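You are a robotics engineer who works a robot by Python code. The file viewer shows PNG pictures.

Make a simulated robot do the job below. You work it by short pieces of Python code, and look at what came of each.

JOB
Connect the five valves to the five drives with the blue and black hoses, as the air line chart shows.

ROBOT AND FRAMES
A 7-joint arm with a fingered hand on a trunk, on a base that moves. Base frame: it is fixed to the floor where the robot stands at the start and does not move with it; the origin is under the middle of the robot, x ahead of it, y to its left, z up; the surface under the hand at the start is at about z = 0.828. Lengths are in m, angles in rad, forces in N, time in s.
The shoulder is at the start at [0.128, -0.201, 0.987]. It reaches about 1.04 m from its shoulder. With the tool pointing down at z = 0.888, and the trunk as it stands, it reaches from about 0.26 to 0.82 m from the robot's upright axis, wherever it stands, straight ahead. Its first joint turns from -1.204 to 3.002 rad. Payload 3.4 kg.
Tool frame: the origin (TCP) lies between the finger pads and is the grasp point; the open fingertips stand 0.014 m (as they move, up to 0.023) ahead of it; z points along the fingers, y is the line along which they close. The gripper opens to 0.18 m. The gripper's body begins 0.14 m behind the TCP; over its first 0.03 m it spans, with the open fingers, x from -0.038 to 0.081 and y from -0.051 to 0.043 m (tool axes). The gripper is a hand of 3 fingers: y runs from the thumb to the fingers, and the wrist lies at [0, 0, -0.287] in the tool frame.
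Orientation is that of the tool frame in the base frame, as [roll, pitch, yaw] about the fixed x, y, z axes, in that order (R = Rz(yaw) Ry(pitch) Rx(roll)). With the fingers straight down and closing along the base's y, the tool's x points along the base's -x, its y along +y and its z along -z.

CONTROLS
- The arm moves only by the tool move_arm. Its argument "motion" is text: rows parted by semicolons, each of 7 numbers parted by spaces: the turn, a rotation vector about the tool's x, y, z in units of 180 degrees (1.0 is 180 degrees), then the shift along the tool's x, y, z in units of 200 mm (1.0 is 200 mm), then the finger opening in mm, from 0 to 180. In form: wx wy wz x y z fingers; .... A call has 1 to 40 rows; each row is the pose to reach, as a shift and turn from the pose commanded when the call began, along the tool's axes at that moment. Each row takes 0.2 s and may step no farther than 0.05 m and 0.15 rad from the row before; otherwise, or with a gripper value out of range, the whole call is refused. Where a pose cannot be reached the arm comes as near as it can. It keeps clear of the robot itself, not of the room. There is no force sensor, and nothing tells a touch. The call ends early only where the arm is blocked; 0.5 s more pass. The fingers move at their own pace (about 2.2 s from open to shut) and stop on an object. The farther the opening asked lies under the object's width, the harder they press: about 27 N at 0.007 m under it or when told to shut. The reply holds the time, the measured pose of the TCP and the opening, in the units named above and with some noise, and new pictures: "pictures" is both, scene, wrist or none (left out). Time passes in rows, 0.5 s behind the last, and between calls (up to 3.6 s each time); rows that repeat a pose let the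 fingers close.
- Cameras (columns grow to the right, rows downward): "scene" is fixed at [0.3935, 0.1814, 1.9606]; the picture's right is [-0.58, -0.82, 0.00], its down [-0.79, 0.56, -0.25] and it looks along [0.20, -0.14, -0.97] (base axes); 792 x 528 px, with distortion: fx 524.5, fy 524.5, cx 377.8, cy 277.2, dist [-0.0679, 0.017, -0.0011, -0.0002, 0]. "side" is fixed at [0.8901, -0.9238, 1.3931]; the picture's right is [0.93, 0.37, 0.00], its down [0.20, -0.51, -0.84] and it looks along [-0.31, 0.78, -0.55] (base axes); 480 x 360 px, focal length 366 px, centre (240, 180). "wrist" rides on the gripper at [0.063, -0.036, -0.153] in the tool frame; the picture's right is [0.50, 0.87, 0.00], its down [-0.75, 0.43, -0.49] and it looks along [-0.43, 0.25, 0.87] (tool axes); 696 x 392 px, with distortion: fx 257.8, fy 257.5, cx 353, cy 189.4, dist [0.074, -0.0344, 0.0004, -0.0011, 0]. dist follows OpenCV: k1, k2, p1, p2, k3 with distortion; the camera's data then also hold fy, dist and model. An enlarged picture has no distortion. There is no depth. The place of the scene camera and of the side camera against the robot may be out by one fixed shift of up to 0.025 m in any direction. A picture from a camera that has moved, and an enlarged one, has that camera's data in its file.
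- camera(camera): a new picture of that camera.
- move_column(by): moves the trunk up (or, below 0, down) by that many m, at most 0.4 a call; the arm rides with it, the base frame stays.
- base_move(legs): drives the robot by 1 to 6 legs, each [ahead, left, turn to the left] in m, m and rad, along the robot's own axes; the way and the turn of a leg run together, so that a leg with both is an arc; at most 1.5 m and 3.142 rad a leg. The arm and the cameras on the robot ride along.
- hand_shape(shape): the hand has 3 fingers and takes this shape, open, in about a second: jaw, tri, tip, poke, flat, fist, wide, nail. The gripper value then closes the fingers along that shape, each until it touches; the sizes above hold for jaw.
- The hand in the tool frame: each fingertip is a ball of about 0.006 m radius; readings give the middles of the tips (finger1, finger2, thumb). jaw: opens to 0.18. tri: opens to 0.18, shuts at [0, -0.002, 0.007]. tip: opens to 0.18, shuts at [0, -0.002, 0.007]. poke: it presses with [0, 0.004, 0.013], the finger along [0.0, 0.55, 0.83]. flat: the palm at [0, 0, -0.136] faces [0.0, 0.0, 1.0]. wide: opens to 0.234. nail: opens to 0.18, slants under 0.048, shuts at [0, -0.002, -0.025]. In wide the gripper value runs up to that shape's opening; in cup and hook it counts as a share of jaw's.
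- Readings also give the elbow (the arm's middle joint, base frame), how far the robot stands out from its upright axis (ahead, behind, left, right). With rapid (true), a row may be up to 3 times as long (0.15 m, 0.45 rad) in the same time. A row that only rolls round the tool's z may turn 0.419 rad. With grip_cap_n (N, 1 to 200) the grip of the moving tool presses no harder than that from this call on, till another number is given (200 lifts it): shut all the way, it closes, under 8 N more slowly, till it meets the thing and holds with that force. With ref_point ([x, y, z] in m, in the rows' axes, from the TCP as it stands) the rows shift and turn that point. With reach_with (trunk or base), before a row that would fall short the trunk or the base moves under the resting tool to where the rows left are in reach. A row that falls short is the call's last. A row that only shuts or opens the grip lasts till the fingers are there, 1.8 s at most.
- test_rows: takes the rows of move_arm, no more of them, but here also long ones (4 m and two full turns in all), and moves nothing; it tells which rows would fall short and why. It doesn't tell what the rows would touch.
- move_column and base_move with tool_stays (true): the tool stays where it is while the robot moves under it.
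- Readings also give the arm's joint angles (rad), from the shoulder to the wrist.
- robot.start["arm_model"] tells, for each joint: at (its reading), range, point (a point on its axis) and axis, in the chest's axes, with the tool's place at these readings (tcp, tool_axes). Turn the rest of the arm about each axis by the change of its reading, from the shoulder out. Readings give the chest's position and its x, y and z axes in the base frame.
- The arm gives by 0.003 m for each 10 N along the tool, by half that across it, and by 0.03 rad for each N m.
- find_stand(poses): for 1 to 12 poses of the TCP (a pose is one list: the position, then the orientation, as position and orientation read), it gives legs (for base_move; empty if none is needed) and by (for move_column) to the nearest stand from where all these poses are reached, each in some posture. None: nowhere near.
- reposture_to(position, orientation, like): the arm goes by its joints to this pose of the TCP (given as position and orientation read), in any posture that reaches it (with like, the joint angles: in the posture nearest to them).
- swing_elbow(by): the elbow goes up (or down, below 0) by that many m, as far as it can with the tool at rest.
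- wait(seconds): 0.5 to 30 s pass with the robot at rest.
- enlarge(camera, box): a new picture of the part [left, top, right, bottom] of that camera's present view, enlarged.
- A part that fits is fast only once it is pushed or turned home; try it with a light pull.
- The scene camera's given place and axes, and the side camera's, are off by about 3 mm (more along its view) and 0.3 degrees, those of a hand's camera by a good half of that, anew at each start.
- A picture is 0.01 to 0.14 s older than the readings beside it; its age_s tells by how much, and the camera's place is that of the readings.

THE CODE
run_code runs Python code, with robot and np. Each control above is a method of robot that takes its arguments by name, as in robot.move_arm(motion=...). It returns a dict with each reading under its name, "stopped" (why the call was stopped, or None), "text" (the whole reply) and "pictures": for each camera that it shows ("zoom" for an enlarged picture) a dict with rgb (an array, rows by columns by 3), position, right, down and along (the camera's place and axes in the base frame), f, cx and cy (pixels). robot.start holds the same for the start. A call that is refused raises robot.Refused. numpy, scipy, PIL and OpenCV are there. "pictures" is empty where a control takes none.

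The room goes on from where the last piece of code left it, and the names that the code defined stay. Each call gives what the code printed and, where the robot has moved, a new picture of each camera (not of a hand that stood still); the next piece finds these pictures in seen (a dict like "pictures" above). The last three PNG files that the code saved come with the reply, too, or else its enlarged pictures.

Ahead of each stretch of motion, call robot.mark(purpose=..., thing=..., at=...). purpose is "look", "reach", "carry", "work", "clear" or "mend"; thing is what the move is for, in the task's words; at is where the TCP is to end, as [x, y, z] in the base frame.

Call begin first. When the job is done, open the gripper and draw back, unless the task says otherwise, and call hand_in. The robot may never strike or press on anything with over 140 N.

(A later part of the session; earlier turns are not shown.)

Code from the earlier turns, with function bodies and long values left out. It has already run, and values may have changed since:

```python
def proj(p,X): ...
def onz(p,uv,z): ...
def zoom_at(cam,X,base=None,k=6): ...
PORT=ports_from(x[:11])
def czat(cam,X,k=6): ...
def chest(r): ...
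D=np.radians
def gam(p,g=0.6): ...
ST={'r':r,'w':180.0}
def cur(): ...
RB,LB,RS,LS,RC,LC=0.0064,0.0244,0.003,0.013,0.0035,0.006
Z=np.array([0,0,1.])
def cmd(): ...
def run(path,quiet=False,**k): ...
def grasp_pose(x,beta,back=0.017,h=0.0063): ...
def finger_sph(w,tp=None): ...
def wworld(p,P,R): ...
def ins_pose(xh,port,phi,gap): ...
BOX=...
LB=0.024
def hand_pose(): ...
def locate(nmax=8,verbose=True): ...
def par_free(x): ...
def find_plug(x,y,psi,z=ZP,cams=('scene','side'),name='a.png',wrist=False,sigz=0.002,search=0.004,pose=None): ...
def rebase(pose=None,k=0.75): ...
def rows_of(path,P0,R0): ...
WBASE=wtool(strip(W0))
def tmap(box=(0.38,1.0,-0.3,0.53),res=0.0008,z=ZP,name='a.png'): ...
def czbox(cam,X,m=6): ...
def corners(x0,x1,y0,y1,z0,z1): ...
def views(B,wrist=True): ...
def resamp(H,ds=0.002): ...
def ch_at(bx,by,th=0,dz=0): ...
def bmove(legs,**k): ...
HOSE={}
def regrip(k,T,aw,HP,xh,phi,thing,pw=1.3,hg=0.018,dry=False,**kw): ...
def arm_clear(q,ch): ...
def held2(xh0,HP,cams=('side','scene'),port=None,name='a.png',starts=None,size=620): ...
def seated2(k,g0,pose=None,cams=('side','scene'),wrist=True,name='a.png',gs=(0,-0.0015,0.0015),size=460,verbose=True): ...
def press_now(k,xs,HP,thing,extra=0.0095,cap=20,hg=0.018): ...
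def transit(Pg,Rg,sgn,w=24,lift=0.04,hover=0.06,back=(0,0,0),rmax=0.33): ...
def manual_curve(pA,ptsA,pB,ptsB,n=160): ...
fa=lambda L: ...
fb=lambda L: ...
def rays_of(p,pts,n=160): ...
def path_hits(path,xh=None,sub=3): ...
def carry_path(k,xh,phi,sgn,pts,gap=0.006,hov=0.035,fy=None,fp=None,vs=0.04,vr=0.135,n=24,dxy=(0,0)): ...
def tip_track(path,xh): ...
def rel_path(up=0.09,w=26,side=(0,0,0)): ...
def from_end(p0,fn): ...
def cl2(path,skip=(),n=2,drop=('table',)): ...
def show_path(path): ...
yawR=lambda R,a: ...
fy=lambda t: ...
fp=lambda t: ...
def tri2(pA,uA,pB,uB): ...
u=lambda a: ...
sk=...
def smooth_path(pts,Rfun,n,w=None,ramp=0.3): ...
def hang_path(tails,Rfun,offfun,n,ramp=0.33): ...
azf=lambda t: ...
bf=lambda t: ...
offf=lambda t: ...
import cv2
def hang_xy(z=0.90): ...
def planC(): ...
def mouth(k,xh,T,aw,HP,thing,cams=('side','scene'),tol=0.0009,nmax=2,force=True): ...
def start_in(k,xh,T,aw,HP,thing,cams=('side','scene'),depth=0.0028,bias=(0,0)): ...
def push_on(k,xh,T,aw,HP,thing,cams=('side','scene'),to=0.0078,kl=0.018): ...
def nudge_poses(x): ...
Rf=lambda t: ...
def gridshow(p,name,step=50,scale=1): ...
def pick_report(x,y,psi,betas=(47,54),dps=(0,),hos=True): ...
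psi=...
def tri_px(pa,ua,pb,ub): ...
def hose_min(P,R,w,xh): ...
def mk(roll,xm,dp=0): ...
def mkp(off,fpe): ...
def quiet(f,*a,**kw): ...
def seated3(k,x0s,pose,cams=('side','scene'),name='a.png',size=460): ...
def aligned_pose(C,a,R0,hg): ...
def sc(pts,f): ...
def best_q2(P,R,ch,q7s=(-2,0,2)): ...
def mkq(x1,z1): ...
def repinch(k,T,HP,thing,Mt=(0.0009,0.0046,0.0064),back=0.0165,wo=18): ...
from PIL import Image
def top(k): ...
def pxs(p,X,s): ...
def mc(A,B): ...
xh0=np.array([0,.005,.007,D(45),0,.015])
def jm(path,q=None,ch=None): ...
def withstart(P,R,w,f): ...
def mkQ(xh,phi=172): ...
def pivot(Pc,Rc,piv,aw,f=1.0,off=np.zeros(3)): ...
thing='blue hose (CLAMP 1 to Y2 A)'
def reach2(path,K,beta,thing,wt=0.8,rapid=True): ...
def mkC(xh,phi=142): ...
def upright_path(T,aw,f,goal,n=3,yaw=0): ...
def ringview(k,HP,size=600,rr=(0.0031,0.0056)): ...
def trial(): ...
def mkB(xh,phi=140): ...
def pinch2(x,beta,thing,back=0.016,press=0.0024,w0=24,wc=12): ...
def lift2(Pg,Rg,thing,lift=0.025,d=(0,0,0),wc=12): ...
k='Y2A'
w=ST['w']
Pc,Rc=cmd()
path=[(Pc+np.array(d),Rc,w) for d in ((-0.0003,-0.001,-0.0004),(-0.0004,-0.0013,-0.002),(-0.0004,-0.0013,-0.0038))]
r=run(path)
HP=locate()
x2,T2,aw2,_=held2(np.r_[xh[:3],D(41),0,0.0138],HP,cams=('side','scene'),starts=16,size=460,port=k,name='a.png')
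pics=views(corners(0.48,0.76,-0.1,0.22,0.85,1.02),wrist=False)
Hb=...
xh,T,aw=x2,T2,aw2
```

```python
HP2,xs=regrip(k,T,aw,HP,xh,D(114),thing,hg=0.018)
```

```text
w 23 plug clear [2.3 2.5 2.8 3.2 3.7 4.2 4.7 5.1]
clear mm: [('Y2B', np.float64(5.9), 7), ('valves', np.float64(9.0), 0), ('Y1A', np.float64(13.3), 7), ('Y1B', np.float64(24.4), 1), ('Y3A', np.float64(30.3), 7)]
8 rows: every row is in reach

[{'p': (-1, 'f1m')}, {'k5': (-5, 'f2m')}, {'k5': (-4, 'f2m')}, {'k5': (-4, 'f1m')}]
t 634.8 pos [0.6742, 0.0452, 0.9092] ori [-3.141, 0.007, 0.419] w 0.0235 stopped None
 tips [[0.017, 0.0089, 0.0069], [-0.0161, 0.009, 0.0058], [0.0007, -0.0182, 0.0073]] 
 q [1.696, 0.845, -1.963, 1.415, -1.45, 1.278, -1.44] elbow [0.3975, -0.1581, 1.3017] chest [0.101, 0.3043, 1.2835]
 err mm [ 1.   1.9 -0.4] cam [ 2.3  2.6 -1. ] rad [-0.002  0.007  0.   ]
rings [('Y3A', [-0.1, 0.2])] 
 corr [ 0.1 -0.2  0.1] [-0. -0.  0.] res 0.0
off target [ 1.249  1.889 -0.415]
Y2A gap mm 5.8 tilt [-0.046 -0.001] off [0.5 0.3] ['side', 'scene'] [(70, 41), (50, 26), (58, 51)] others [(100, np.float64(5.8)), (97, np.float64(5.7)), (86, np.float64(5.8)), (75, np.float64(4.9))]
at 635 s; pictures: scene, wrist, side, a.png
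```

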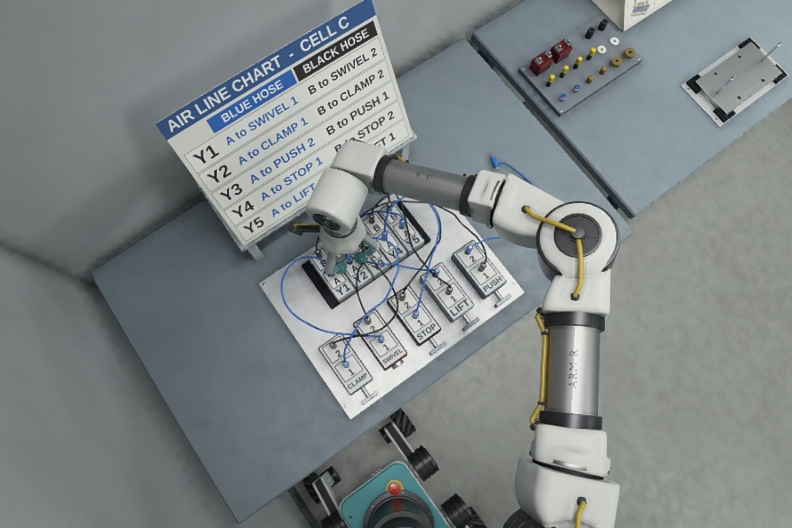

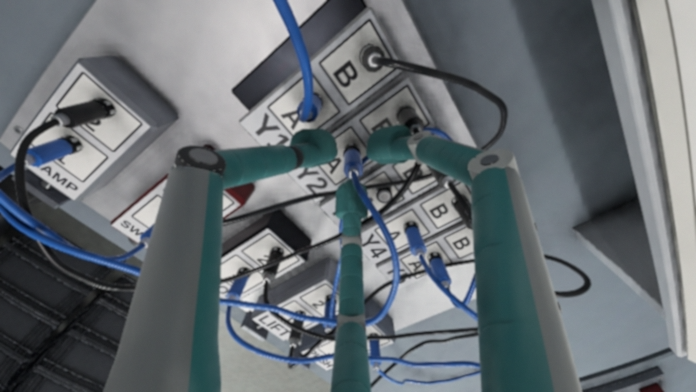

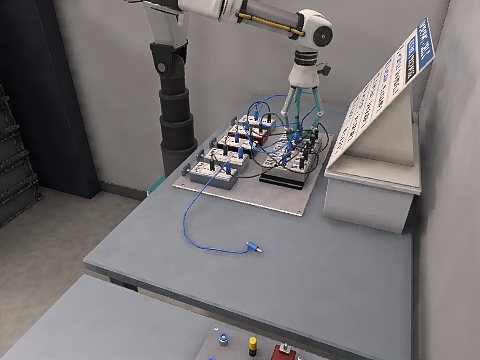

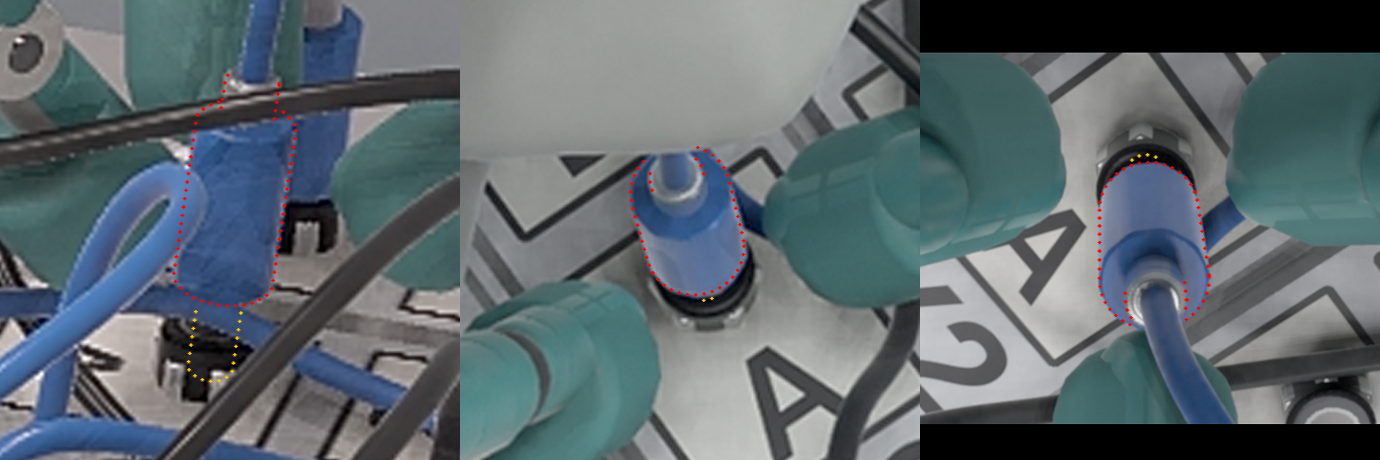

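```python
X=PORT[k]+np.array([0.0,-0.008,0.008])
ps=[czat('side',X),czat('scene',X),wworld(zoom_at('wrist',X,wworld(WBASE,*HP2)),*HP2)]
B1=resamp(HOSE['b1'],0.002); B1=B1[np.linalg.norm(B1-X,axis=1)<0.035]
ims=[]
for p in ps:
    im=np.ascontiguousarray(gam(p,0.6))
    for u_ in proj(p,B1): cv2.circle(im,(int(round(u_[0])),int(round(u_[1]))),1,(255,0,0),-1)
    c=proj(p,X)[0]; s=p['f']/np.linalg.norm(X-p['position'])*0.03
    M=np.array([[260/s,0,260-c[0]*260/s],[0,260/s,260-c[1]*260/s]]); ims.append(cv2.warpAffine(im,M,(520,520),flags=cv2.INTER_CUBIC))
Image.fromarray(np.hstack(ims)).save('a.png')
d=np.linalg.norm(B1[:,:2]-PORT[k][:2],axis=1); print(d.min(),B1[d.argmin()])
```

```text
0.010409617065953877 [0.676 0.033 0.888]
at 635 s; pictures: a.png
```

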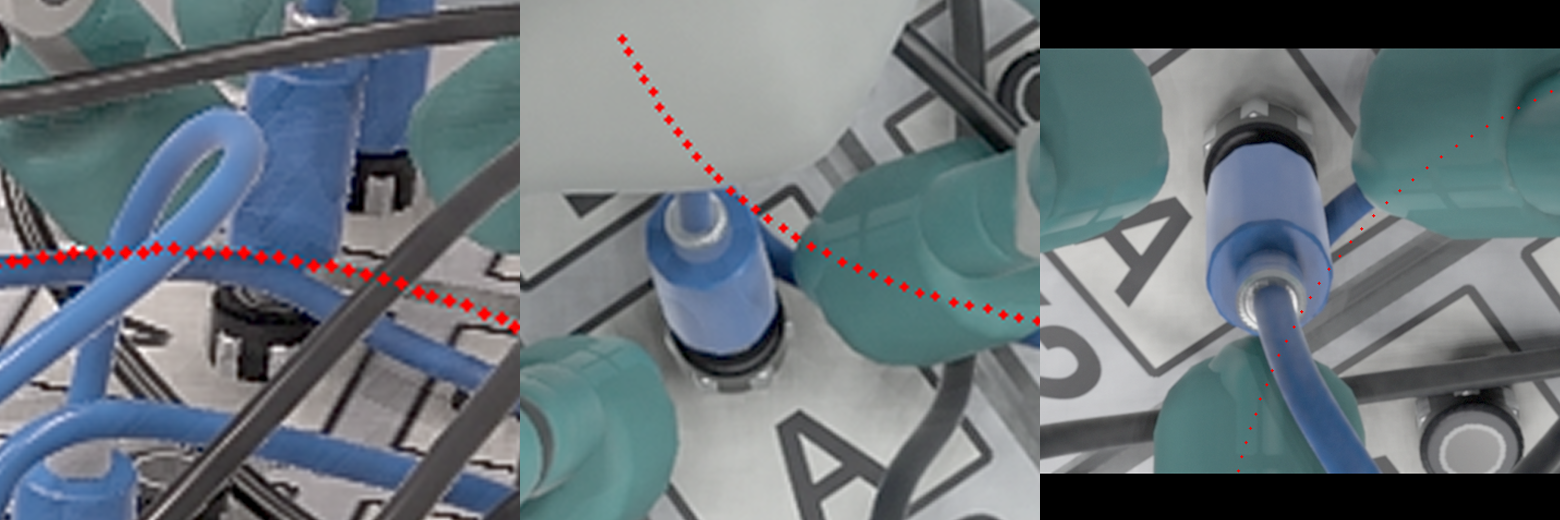

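```python
out=press_now(k,xs,HP2,thing,hg=0.018)
x=seated2(k,0.0,pose=locate())
```

```text
t 637.2 pos [0.6729, 0.0445, 0.9005] ori [-3.141, -0.008, 0.42] w 0.0118 stopped None
 tips [[0.0079, 0.0044, 0.0062], [-0.0079, 0.0043, 0.0064], [-0.0004, -0.0085, 0.0061]] 
 q [1.679, 0.85, -1.962, 1.419, -1.464, 1.253, -1.44] elbow [0.3996, -0.1591, 1.2961] chest [0.0988, 0.3042, 1.2838]
 err mm [0.1 0.3 6.6] cam [-1.  -0.1  7.3] rad [ 0.004 -0.007  0.001]
rings [] 
 corr [0. 0. 0.] [0. 0. 0.] res None
arm gave mm [0.169 0.375 6.681] went down 8.593360105785596
rings [] 
 corr [0. 0. 0.] [0. 0. 0.] res None
Y2A gap mm -0.1 tilt [-0.062  0.012] off [-0.4  0. ] ['side', 'scene'] [(22, 15), (21, 6), (26, 24)] others [(38, np.float64(-0.1)), (30, np.float64(-0.6)), (29, np.float64(-0.2)), (29, np.float64(-0.6))]
at 637 s; pictures: scene, wrist, side, a.png
```

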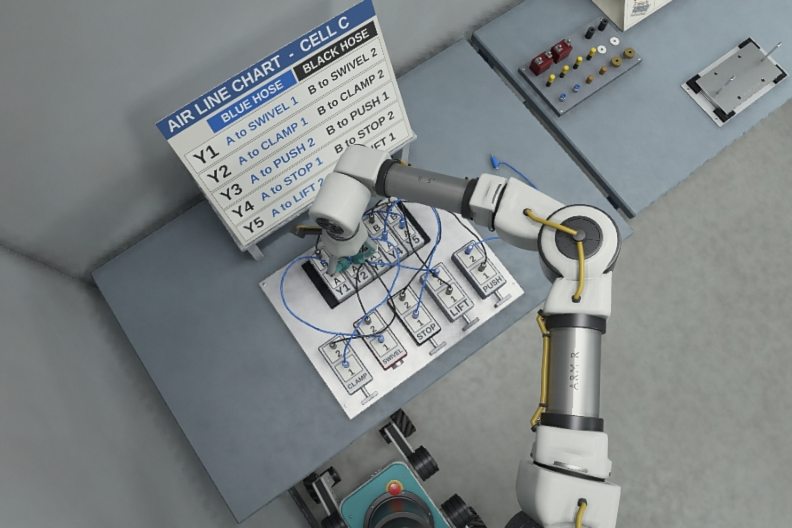

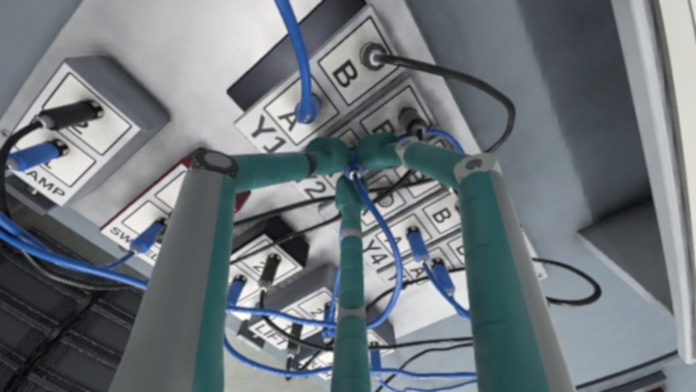

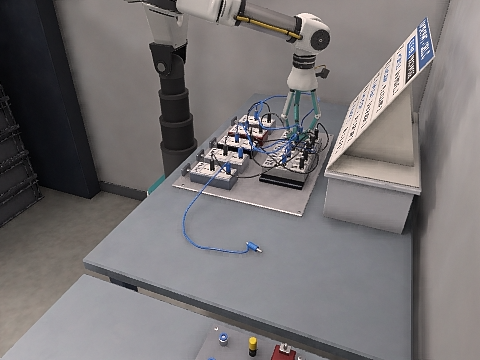

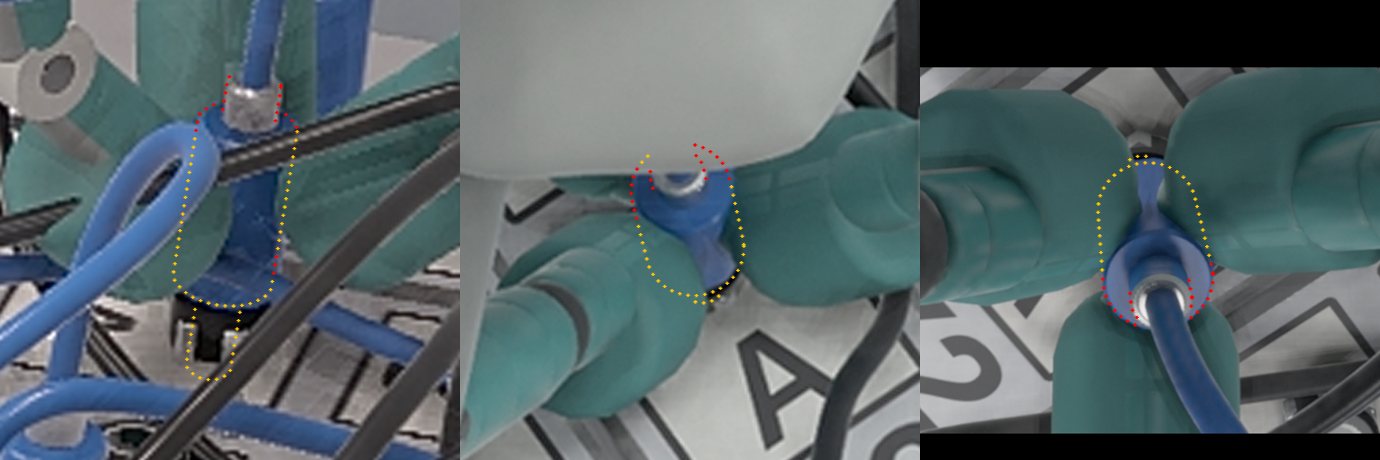

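```python
p=rel_path(0.16,22,(0.0,-0.03,0)); p=p[:2]+[(P,R,22 if i<1 else 24) for i,(P,R,_) in enumerate(p[2:])]
c=cl2(p,skip=(k,),n=3); print(c)
if c[0][1]>=2:
    robot.mark(purpose='clear',thing=thing,at=list(map(float,p[-1][0])))
    r=run(p,grip_cap_n=5)
    x=seated2(k,0.0,pose=locate())
    tmap(box=(0.45,0.85,-0.52,-0.12),res=0.0005,name='b.png')
```

```text
[('Y2B', -1), ('Y1A', 10), ('valves', 17)]
at 637 s; pictures: none, as the robot has not moved
```

```python
p=rel_path(0.16,16,(0.0,-0.03,0)); p=p[:3]+[(P,R,24) for i,(P,R,_) in enumerate(p[3:])]
c=cl2(p,skip=(k,),n=3); print(c); show_path(p)
if c[0][1]>=2:
    robot.mark(purpose='clear',thing=thing,at=list(map(float,p[-1][0])))
    r=run(p,grip_cap_n=5)
    x=seated2(k,0.0,pose=locate())
    tmap(box=(0.45,0.85,-0.52,-0.12),res=0.0005,name='b.png')
```

```text
[('Y2B', 1), ('Y1A', 11), ('valves', 17)]
0 [0.673 0.044 0.9  ] az 114 tilt 0 16
1 [0.673 0.044 0.909] az 114 tilt 0 16
2 [0.673 0.042 0.947] az 114 tilt 0 16
3 [0.673 0.037 0.985] az 114 tilt 0 24
4 [0.673 0.027 1.023] az 114 tilt 0 24
5 [0.673 0.014 1.061] az 114 tilt 0 24
at 637 s; pictures: none, as the robot has not moved
```

```python
p=[(P+np.array([-0.0008,0,0.0015 if i==0 else 0]),R,w_) for i,(P,R,w_) in enumerate(p)]
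print(cl2(p,skip=(k,),n=3))
robot.mark(purpose='clear',thing=thing,at=list(map(float,p[-1][0])))
r=run(p,grip_cap_n=5)
x=seated2(k,0.0,pose=locate())
tmap(box=(0.45,0.85,-0.52,-0.12),res=0.0005,name='b.png')
```

```text
[('Y2B', 2), ('Y1A', 12), ('valves', 18)]
t 639.0 pos [0.6706, 0.0142, 1.0589] ori [-3.141, -0.006, 0.42] w 0.0246 stopped None
 tips [[0.0155, 0.0086, 0.0076], [-0.0157, 0.0103, 0.007], [-0.0001, -0.0177, 0.0064]] 
 q [1.918, 0.922, -1.909, 1.438, -1.368, 1.522, -1.503] elbow [0.3654, -0.176, 1.3603] chest [0.1006, 0.303, 1.2864]
 err mm [-1.4 -0.  -1.7] cam [-1.8  1.7 -0.6] rad [ 0.003 -0.005  0.001]
rings [] 
 corr [0. 0. 0.] [0. 0. 0.] res None
Y2A gap mm -0.3 tilt [-0.015  0.019] off [ 0.2 -0. ] ['side', 'scene'] [(53, 40), (31, 25), (31, 8)] others [(60, np.float64(-0.3)), (60, np.float64(0.1)), (58, np.float64(-0.3)), (53, np.float64(-0.2))]
at 639 s; pictures: scene, wrist, side, a.png, b.png
```

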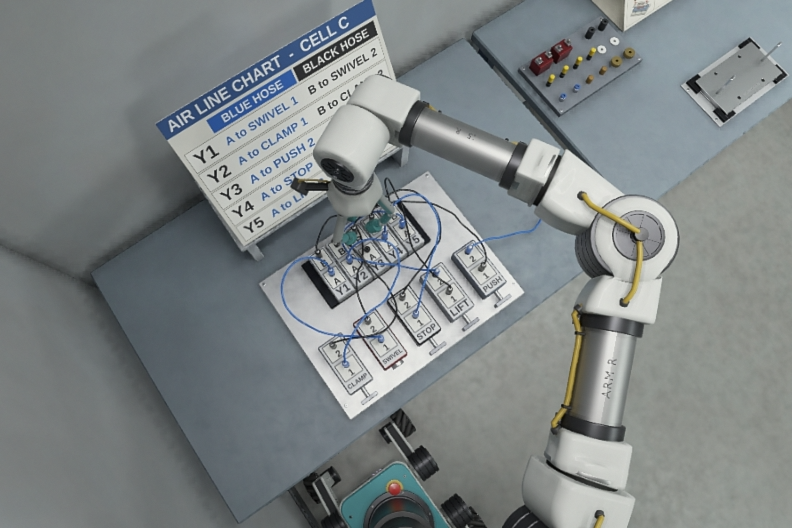

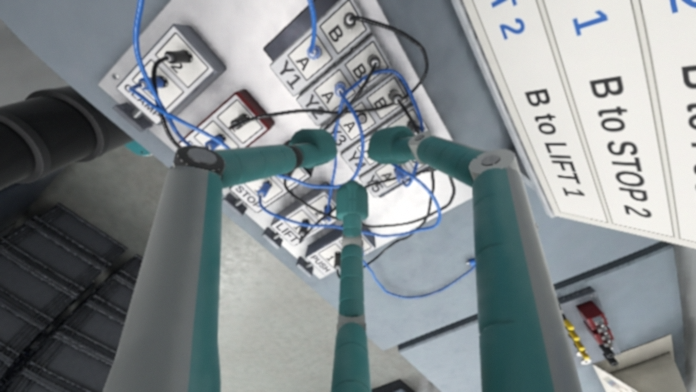

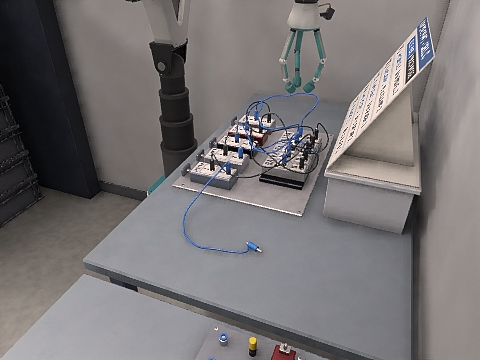

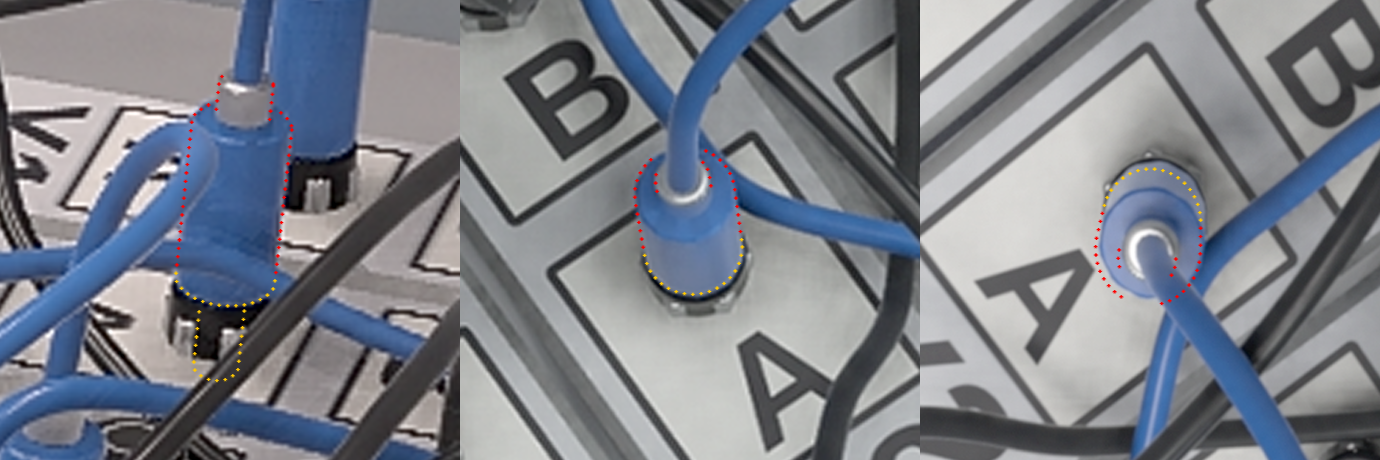

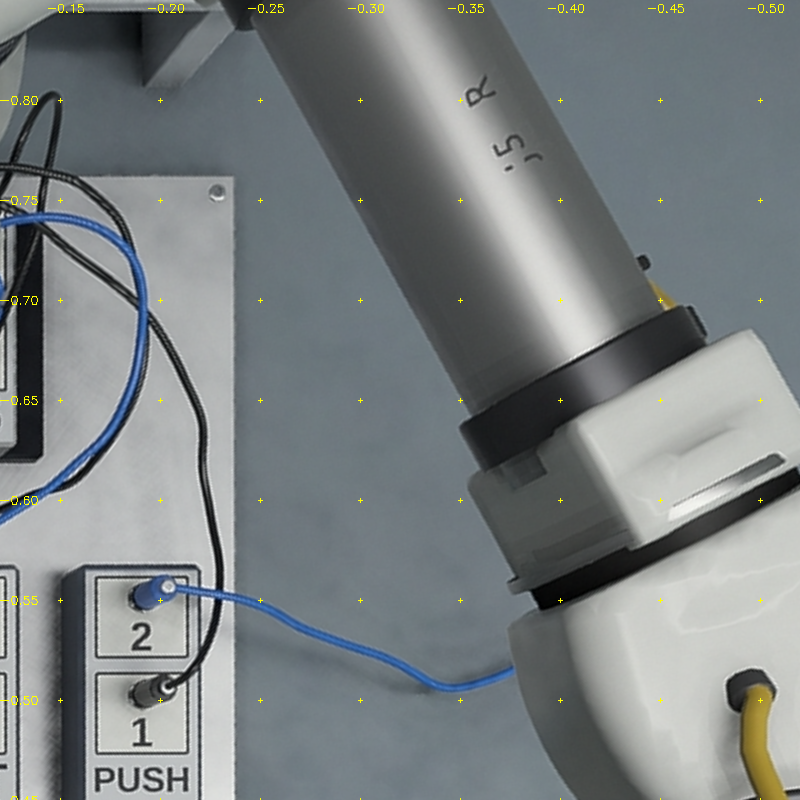

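```python
X=np.array([0.68,-0.385,0.8265]); B=corners(0.62,0.73,-0.44,-0.34,0.82,0.84)
P,R=hand_pose()
ps=[czbox('side',B),wworld(zoom_at('wrist',X,wworld(WBASE,P,R)),P,R)]
gridshow(ps[0],'b.png',scale=2.0); gridshow(ps[1],'c.png',scale=1.5)
K=find_plug(0.695,-0.381,D(352),cams=('side',),wrist=False,sigz=1e-4,search=0.006)
```

```text
plug [ 0.694 -0.388  0.826] psi 354.2 pitch -0.0 [(96, 39)]
at 639 s; pictures: b.png, c.png, a.png
```

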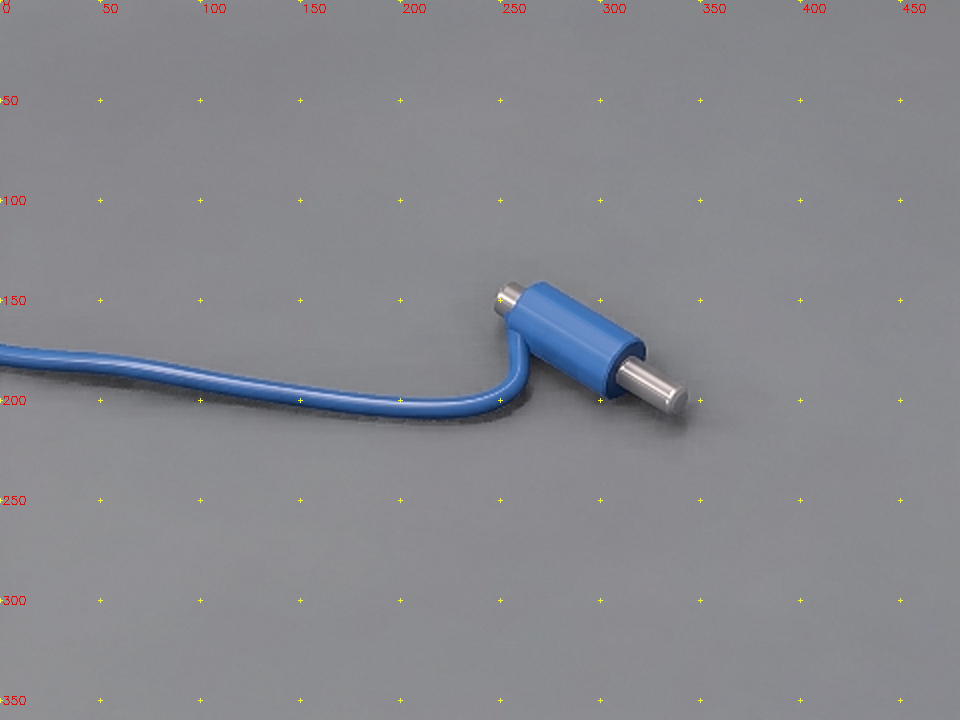

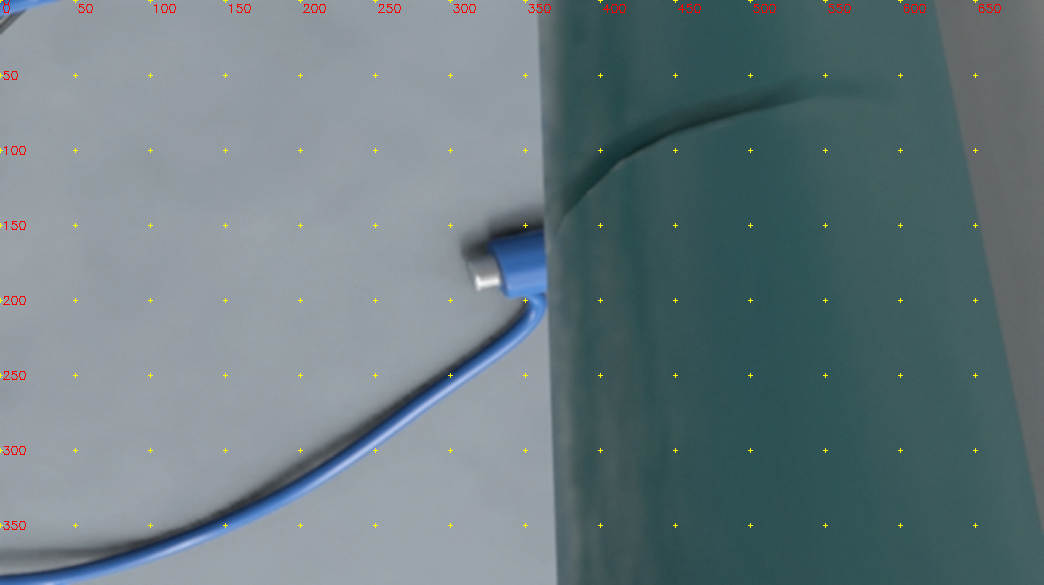

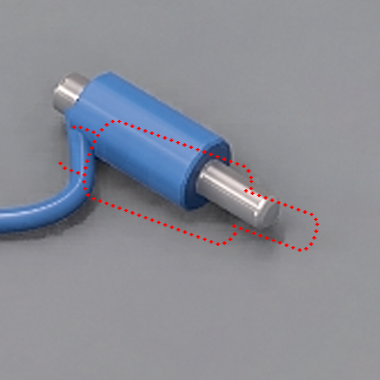

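```python
p=ps[0]
Xf=onz(p,np.array([627,370])/2.0,0.8265); Xr=onz(p,np.array([524,303])/2.0,0.8265); print(Xf,Xr)
psi=np.arctan2(*(Xf-Xr)[[1,0]]); print(np.degrees(psi))
K=find_plug(Xf[0],Xf[1],psi,cams=('side',),wrist=False,sigz=1e-4,search=0.002)
Ck,ak=par_free(K); sk=np.cross(Z,ak)
for zz in (0.8219,0.825):
    pts=[onz(p,np.array(u_)/2.0,zz) for u_ in [(517,335),(520,355),(518,378),(505,395),(480,405),(440,408),(380,403),(300,392),(200,377),(100,362),(5,354)]]
    print(zz,[ (round(float((q-Ck)@ak*1000)),round(float((q-Ck)@sk*1000))) for q in pts])
```

```text
[[ 0.7   -0.384  0.827]] [[ 0.676 -0.374  0.827]]
Traceback (most recent call last):
  File "code484", line 3, in <module>
    psi=np.arctan2(*(Xf-Xr)[[1,0]]); print(np.degrees(psi))
                    ~~~~~~~^^^^^^^
IndexError: index 1 is out of bounds for axis 0 with size 1
at 639 s; pictures: none, as the robot has not moved
```

```python
Xf=Xf[0]; Xr=Xr[0]
psi=np.arctan2(*(Xf-Xr)[[1,0]]); print(np.degrees(psi))
K=find_plug(Xf[0],Xf[1],psi,cams=('side',),wrist=False,sigz=1e-4,search=0.002)
Ck,ak=par_free(K); sk=np.cross(Z,ak)
UV=[(517,335),(520,355),(518,378),(505,395),(480,405),(440,408),(380,403),(300,392),(200,377),(100,362),(5,354)]
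for zz in (0.8219,0.825):
    pts=[onz(p,np.array(u_)/2.0,zz)[0] for u_ in UV]
    print(zz,[ (round(float((q-Ck)@ak*1000)),round(float((q-Ck)@sk*1000))) for q in pts])
Pg,Rg=grasp_pose([K[0],K[1],K[3]],D(47),0.016)
for w_ in (24,13.5):
    S,rr=finger_sph(w_); W=S@Rg.T+Pg; low=W[:,2]-rr<0.8245
    print(w_,[(round(float((q-Ck)@ak*1000),1),round(float((q-Ck)@sk*1000),1),round(float(q[2]*1000-820),1),round(float(r_*1000),1)) for q,r_ in zip(W[low],rr[low])])
print(LB,LC,LS,RB,RC,RS)
```

```text
-21.97552272831897
plug [ 0.699 -0.384  0.827] psi 336.3 pitch -0.0 [(92, 38)]
0.8219 [(-35, -4), (-31, -7), (-27, -12), (-25, -17), (-27, -22), (-31, -28), (-40, -35), (-53, -44), (-69, -54), (-85, -65), (-99, -76)]
0.825 [(-33, -6), (-28, -10), (-24, -14), (-23, -19), (-24, -24), (-29, -30), (-38, -37), (-50, -46), (-66, -56), (-83, -67), (-97, -78)]
24 [(-17.4, -15.6, 5.0, 6.0), (-19.7, -17.4, 6.0, 6.0), (-22.0, -19.2, 6.9, 6.0), (-24.3, -21.1, 7.8, 6.0), (-26.6, -22.9, 8.7, 6.0), (-28.9, -24.7, 9.7, 6.0), (-17.4, 15.6, 5.0, 6.0), (-19.7, 17.4, 6.0, 6.0), (-22.0, 19.2, 6.9, 6.0), (-24.3, 21.1, 7.8, 6.0), (-26.6, 22.9, 8.7, 6.0), (-28.9, 24.7, 9.7, 6.0)]
13.5 [(-15.4, -11.0, 6.8, 6.0), (-17.7, -13.0, 7.6, 6.0), (-20.0, -14.9, 8.4, 6.0), (-22.2, -16.8, 9.2, 6.0), (-24.5, -18.8, 10.0, 6.0), (-15.4, 11.0, 6.8, 6.0), (-17.7, 13.0, 7.6, 6.0), (-20.0, 14.9, 8.4, 6.0), (-22.2, 16.8, 9.2, 6.0), (-24.5, 18.8, 10.0, 6.0)]
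0.024 0.006 0.013 0.0064 0.0035 0.003
at 639 s; pictures: a.png
```

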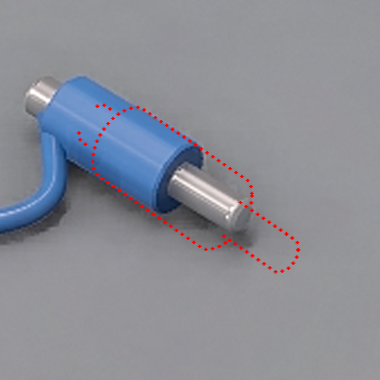

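```python
print(proj(p,Xf[None])*2,proj(p,Xr[None])*2, p['rgb'].shape)
im=np.ascontiguousarray(cv2.resize(p['rgb'],None,fx=2,fy=2))
for q in (Xf,Xr,Ck,Ck+ak*LS): u_=proj(p,q[None])[0]*2; cv2.circle(im,(int(u_[0]),int(u_[1])),3,(255,0,0),-1)
Image.fromarray(im).save('a.png')
```

```text
[[627. 370.]] [[524. 303.]] (360, 480, 3)
at 639 s; pictures: a.png
```

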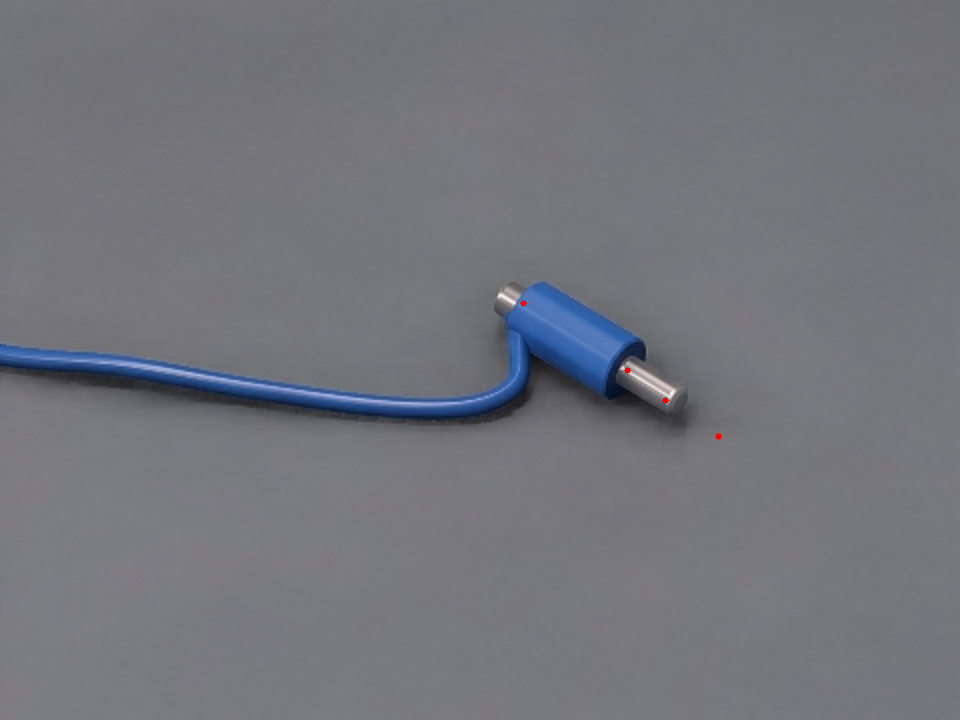

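```python
Xm=(Xf+Xr)/2+0.001*np.array([1,-0.4,0])
K=find_plug(Xm[0],Xm[1],D(338),cams=('side',),wrist=False,sigz=1e-4,search=0.002)
Ck,ak=par_free(K); sk=np.cross(Z,ak)
for zz in (0.8219,0.8245):
    pts=[onz(p,np.array(u_)/2.0,zz)[0] for u_ in UV]
    print(zz,[ (round(float((q-Ck)@ak*1000)),round(float((q-Ck)@sk*1000))) for q in pts])
P,R=hand_pose(); pw=wworld(zoom_at('wrist',Ck,wworld(WBASE,P,R)),P,R)
im=np.ascontiguousarray(gam(pw,0.8))
for zz,col in ((0.8219,(255,0,0)),(0.8265,(255,255,0))):
    for u_ in UV:
        q=proj(pw,onz(p,np.array(u_)/2.0,zz))[0]; cv2.circle(im,(int(q[0]),int(q[1])),1,col,-1)
Image.fromarray(cv2.resize(im,None,fx=2,fy=2,interpolation=cv2.INTER_CUBIC)).save('b.png')
```

```text
plug [ 0.688 -0.38   0.827] psi 340.5 pitch -0.1 [(93, 75)]
0.8219 [(-24, -3), (-20, -6), (-16, -11), (-15, -16), (-17, -21), (-22, -27), (-32, -33), (-45, -41), (-62, -51), (-79, -60), (-94, -70)]
0.8245 [(-22, -5), (-18, -8), (-15, -13), (-14, -18), (-16, -23), (-21, -29), (-30, -35), (-43, -43), (-60, -52), (-77, -62), (-92, -72)]
at 639 s; pictures: a.png, b.png
```

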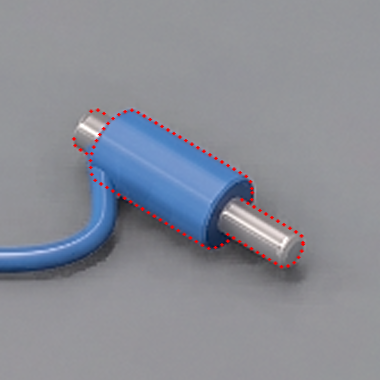

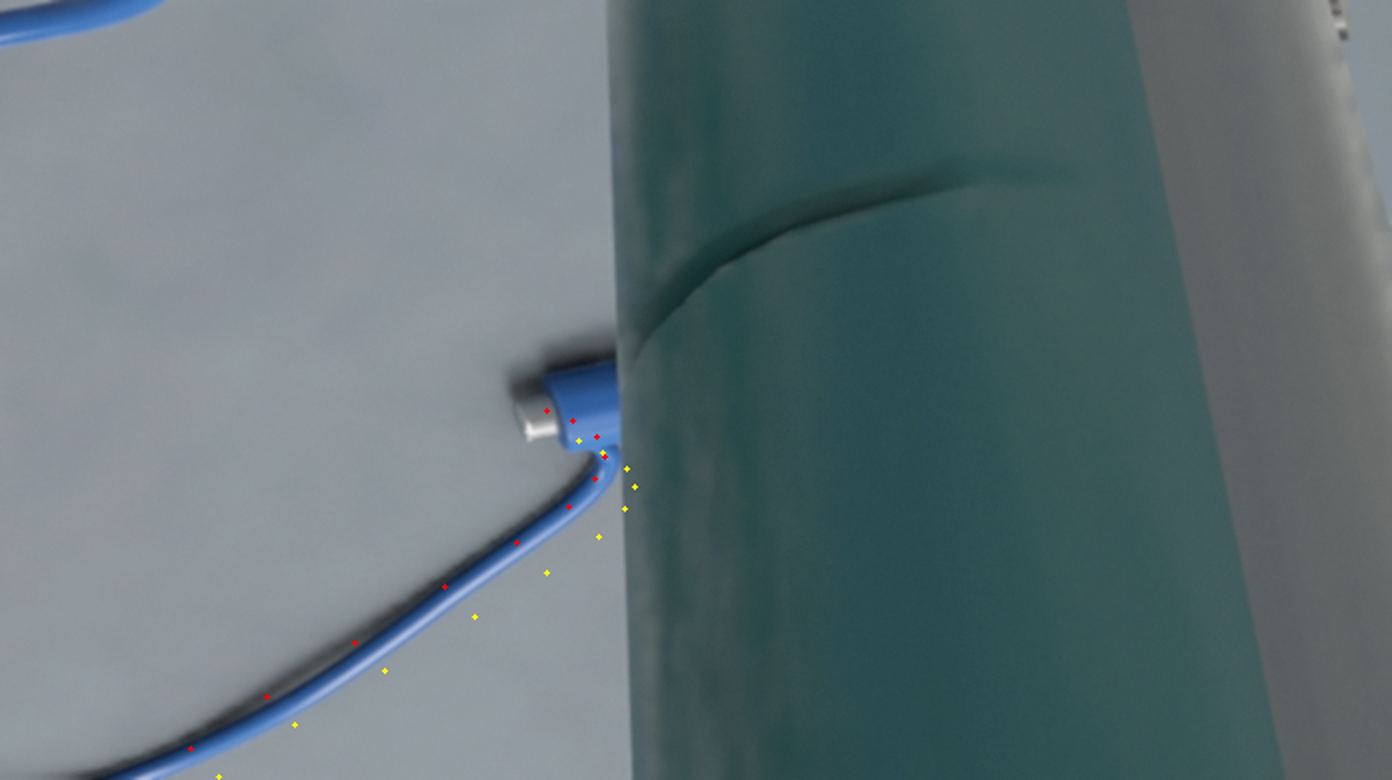

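```python
tmap(box=(0.38,1.05,-0.66,-0.1),res=0.0008,name='a.png')
print({n:(np.round(lo,3),np.round(hi,3)) for n,(lo,hi) in BOX.items()})
Pa=PORT['PUSH2']+Z*0.030
def taut(dirn,L=0.405,z=0.8315):
    r_=np.sqrt(L*L-(Pa[2]-z)**2); c=Pa[:2]+(r_+0.018)*np.array([np.cos(D(dirn)),np.sin(D(dirn))]); return c
for by in (0.309,0.22,0.18,0.14):
    ch=ch_at(0.094,by,0.012,0)
    print(by,'pick',round(float(best_q2(*grasp_pose([K[0],K[1],K[3]],D(47)),ch)[0]),2),{d_:(np.round(taut(d_),3).tolist(),round(float(best_q2(*grasp_pose([*taut(d_),D(d_)],D(47)),ch)[0]),2)) for d_ in (305,315,325,335)},'Y3A',[round(float(best_q2(*ins_pose(xh0,PORT['Y3A'],D(ph),0.0),ch)[0]),2) for ph in (130,145,160)])
```

```text
{'table': (array([ 0.365, -0.535,  0.79 ]), array([1.  , 0.53, 0.82])), 'table2': (array([ 0.39, -1.4 ,  0.79]), array([ 1.  , -0.55,  0.84])), 'board': (array([ 0.404, -0.237,  0.82 ]), array([0.761, 0.231, 0.828])), 'valves': (array([ 0.612, -0.118,  0.82 ]), array([0.737, 0.113, 0.87 ])), 'vbase': (array([ 0.618, -0.138,  0.82 ]), array([0.737, 0.132, 0.842])), 'stand': (array([ 0.795, -0.215,  0.82 ]), array([0.99 , 0.212, 0.955])), 'wall': (array([ 1.02, -2.  ,  0.  ]), array([2, 2, 3])), 'wallL': (array([-1.   ,  0.585,  0.   ]), array([2, 2, 3])), 'CLAMP': (array([0.445, 0.142, 0.82 ]), array([0.563, 0.204, 0.862])), 'SWIVEL': (array([0.445, 0.054, 0.82 ]), array([0.563, 0.116, 0.862])), 'STOP': (array([ 0.445, -0.034,  0.82 ]), array([0.563, 0.028, 0.862])), 'LIFT': (array([ 0.445, -0.122,  0.82 ]), array([ 0.563, -0.06 ,  0.862])), 'PUSH': (array([ 0.445, -0.21 ,  0.82 ]), array([ 0.563, -0.148,  0.862]))}
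0.309 pick 1.14 {305: ([0.785, -0.521], -2.24), 315: ([0.84, -0.474], -2.67), 325: ([0.887, -0.418], -3.48), 335: ([0.924, -0.355], -3.9)} Y3A [0.42, 0.35, 0.24]
0.22 pick 0.62 {305: ([0.785, -0.521], 0.59), 315: ([0.84, -0.474], 0.48), 325: ([0.887, -0.418], 0.39), 335: ([0.924, -0.355], 0.36)} Y3A [0.39, 0.45, 0.29]
0.18 pick 0.48 {305: ([0.785, -0.521], 0.64), 315: ([0.84, -0.474], 0.66), 325: ([0.887, -0.418], 0.58), 335: ([0.924, -0.355], 0.53)} Y3A [0.39, 0.45, 0.34]
0.14 pick 0.38 {305: ([0.785, -0.521], 0.57), 315: ([0.84, -0.474], 0.63), 325: ([0.887, -0.418], 0.71), 335: ([0.924, -0.355], 0.65)} Y3A [0.39, 0.45, 0.38]
at 639 s; pictures: a.png
```

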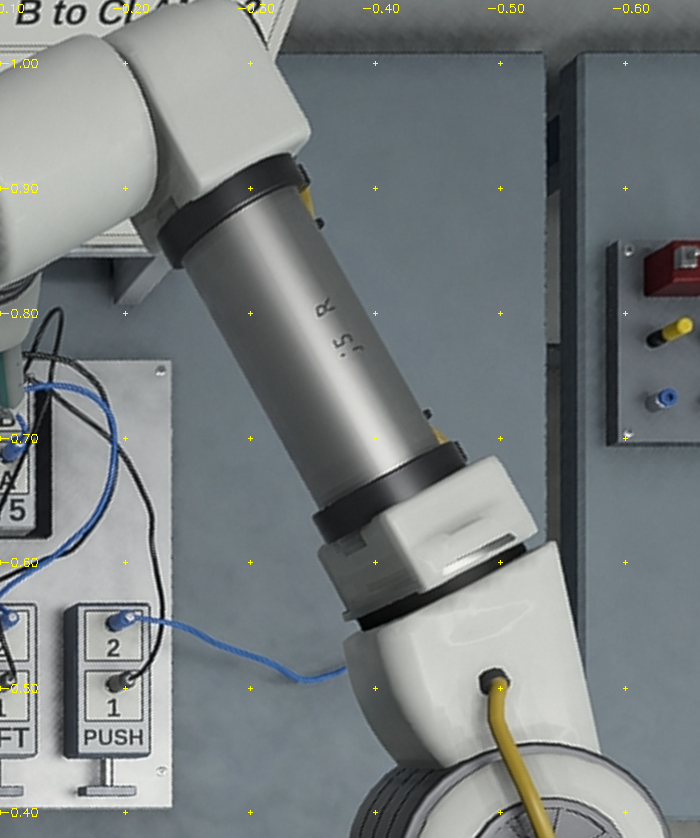

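```python
thing='blue hose (PUSH 2 to Y3 A)'
rebase(k=0.85)
Pg,Rg=grasp_pose([K[0],K[1],K[3]],D(47))
robot.mark(purpose='reach',thing=thing,at=list(map(float,Pg)))
r=bmove([[0.0,-0.11,0.0]])
pT=transit(Pg,Rg,+1,lift=0.015,hover=0.08); show_path(pT); S=jm(pT); path_hits(pT); print(cl2(pT,n=4)); print([arm_clear(s[:7],chest(ST['r'])) for s in S[::3]]); print(robot.test_rows(motion=rows_of(pT,*cmd()))['text'])
pics=views(corners(0.48,0.76,-0.12,0.22,0.85,1.0),wrist=False)
gridshow(pics[0],'b.png',scale=1.6); gridshow(pics[1],'c.png',scale=2.2)
```

```text
None 640.4 [0.0953, 0.2019, 0.009] [ 0.67  -0.084  1.063]
roll 2.33 steps [0.039 0.289 0.088]
0 [ 0.67  -0.096  1.065] az 108 tilt 2 24.0
1 [ 0.671 -0.124  1.057] az 96 tilt 6 24.0
2 [ 0.671 -0.158  1.044] az 80 tilt 11 24.0
3 [ 0.671 -0.192  1.03 ] az 64 tilt 16 24.0
4 [ 0.672 -0.227  1.014] az 47 tilt 21 24.0
5 [ 0.672 -0.261  0.998] az 30 tilt 26 24.0
6 [ 0.672 -0.295  0.98 ] az 13 tilt 31 24.0
7 [ 0.672 -0.33   0.962] az 357 tilt 36 24.0
8 [ 0.673 -0.36   0.945] az 346 tilt 41 24.0
9 [ 0.673 -0.375  0.935] az 341 tilt 43 24.0
10 [ 0.673 -0.375  0.915] az 341 tilt 43 24.0
11 [ 0.673 -0.375  0.887] az 341 tilt 43 24.0
12 [ 0.673 -0.375  0.866] az 341 tilt 43 24.0
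13 [ 0.673 -0.375  0.855] az 341 tilt 43 24
min margins [1.08 1.02 0.72 0.79 0.57 0.47 1.59] err 0.0 max dq 0.28
hose hits: []
[('board', 80), ('PUSH', 106), ('stand', 114), ('PUSH2', 116)]
[0.236, 0.259, 0.265, 0.212, 0.152]
every row is in reach
fingertips at the last pose, as now bent (base frame): [[0.666, -0.395, 0.842], [0.676, -0.364, 0.841], [0.69, -0.386, 0.86]]
at 640 s; pictures: scene, wrist, side, b.png, c.png
```

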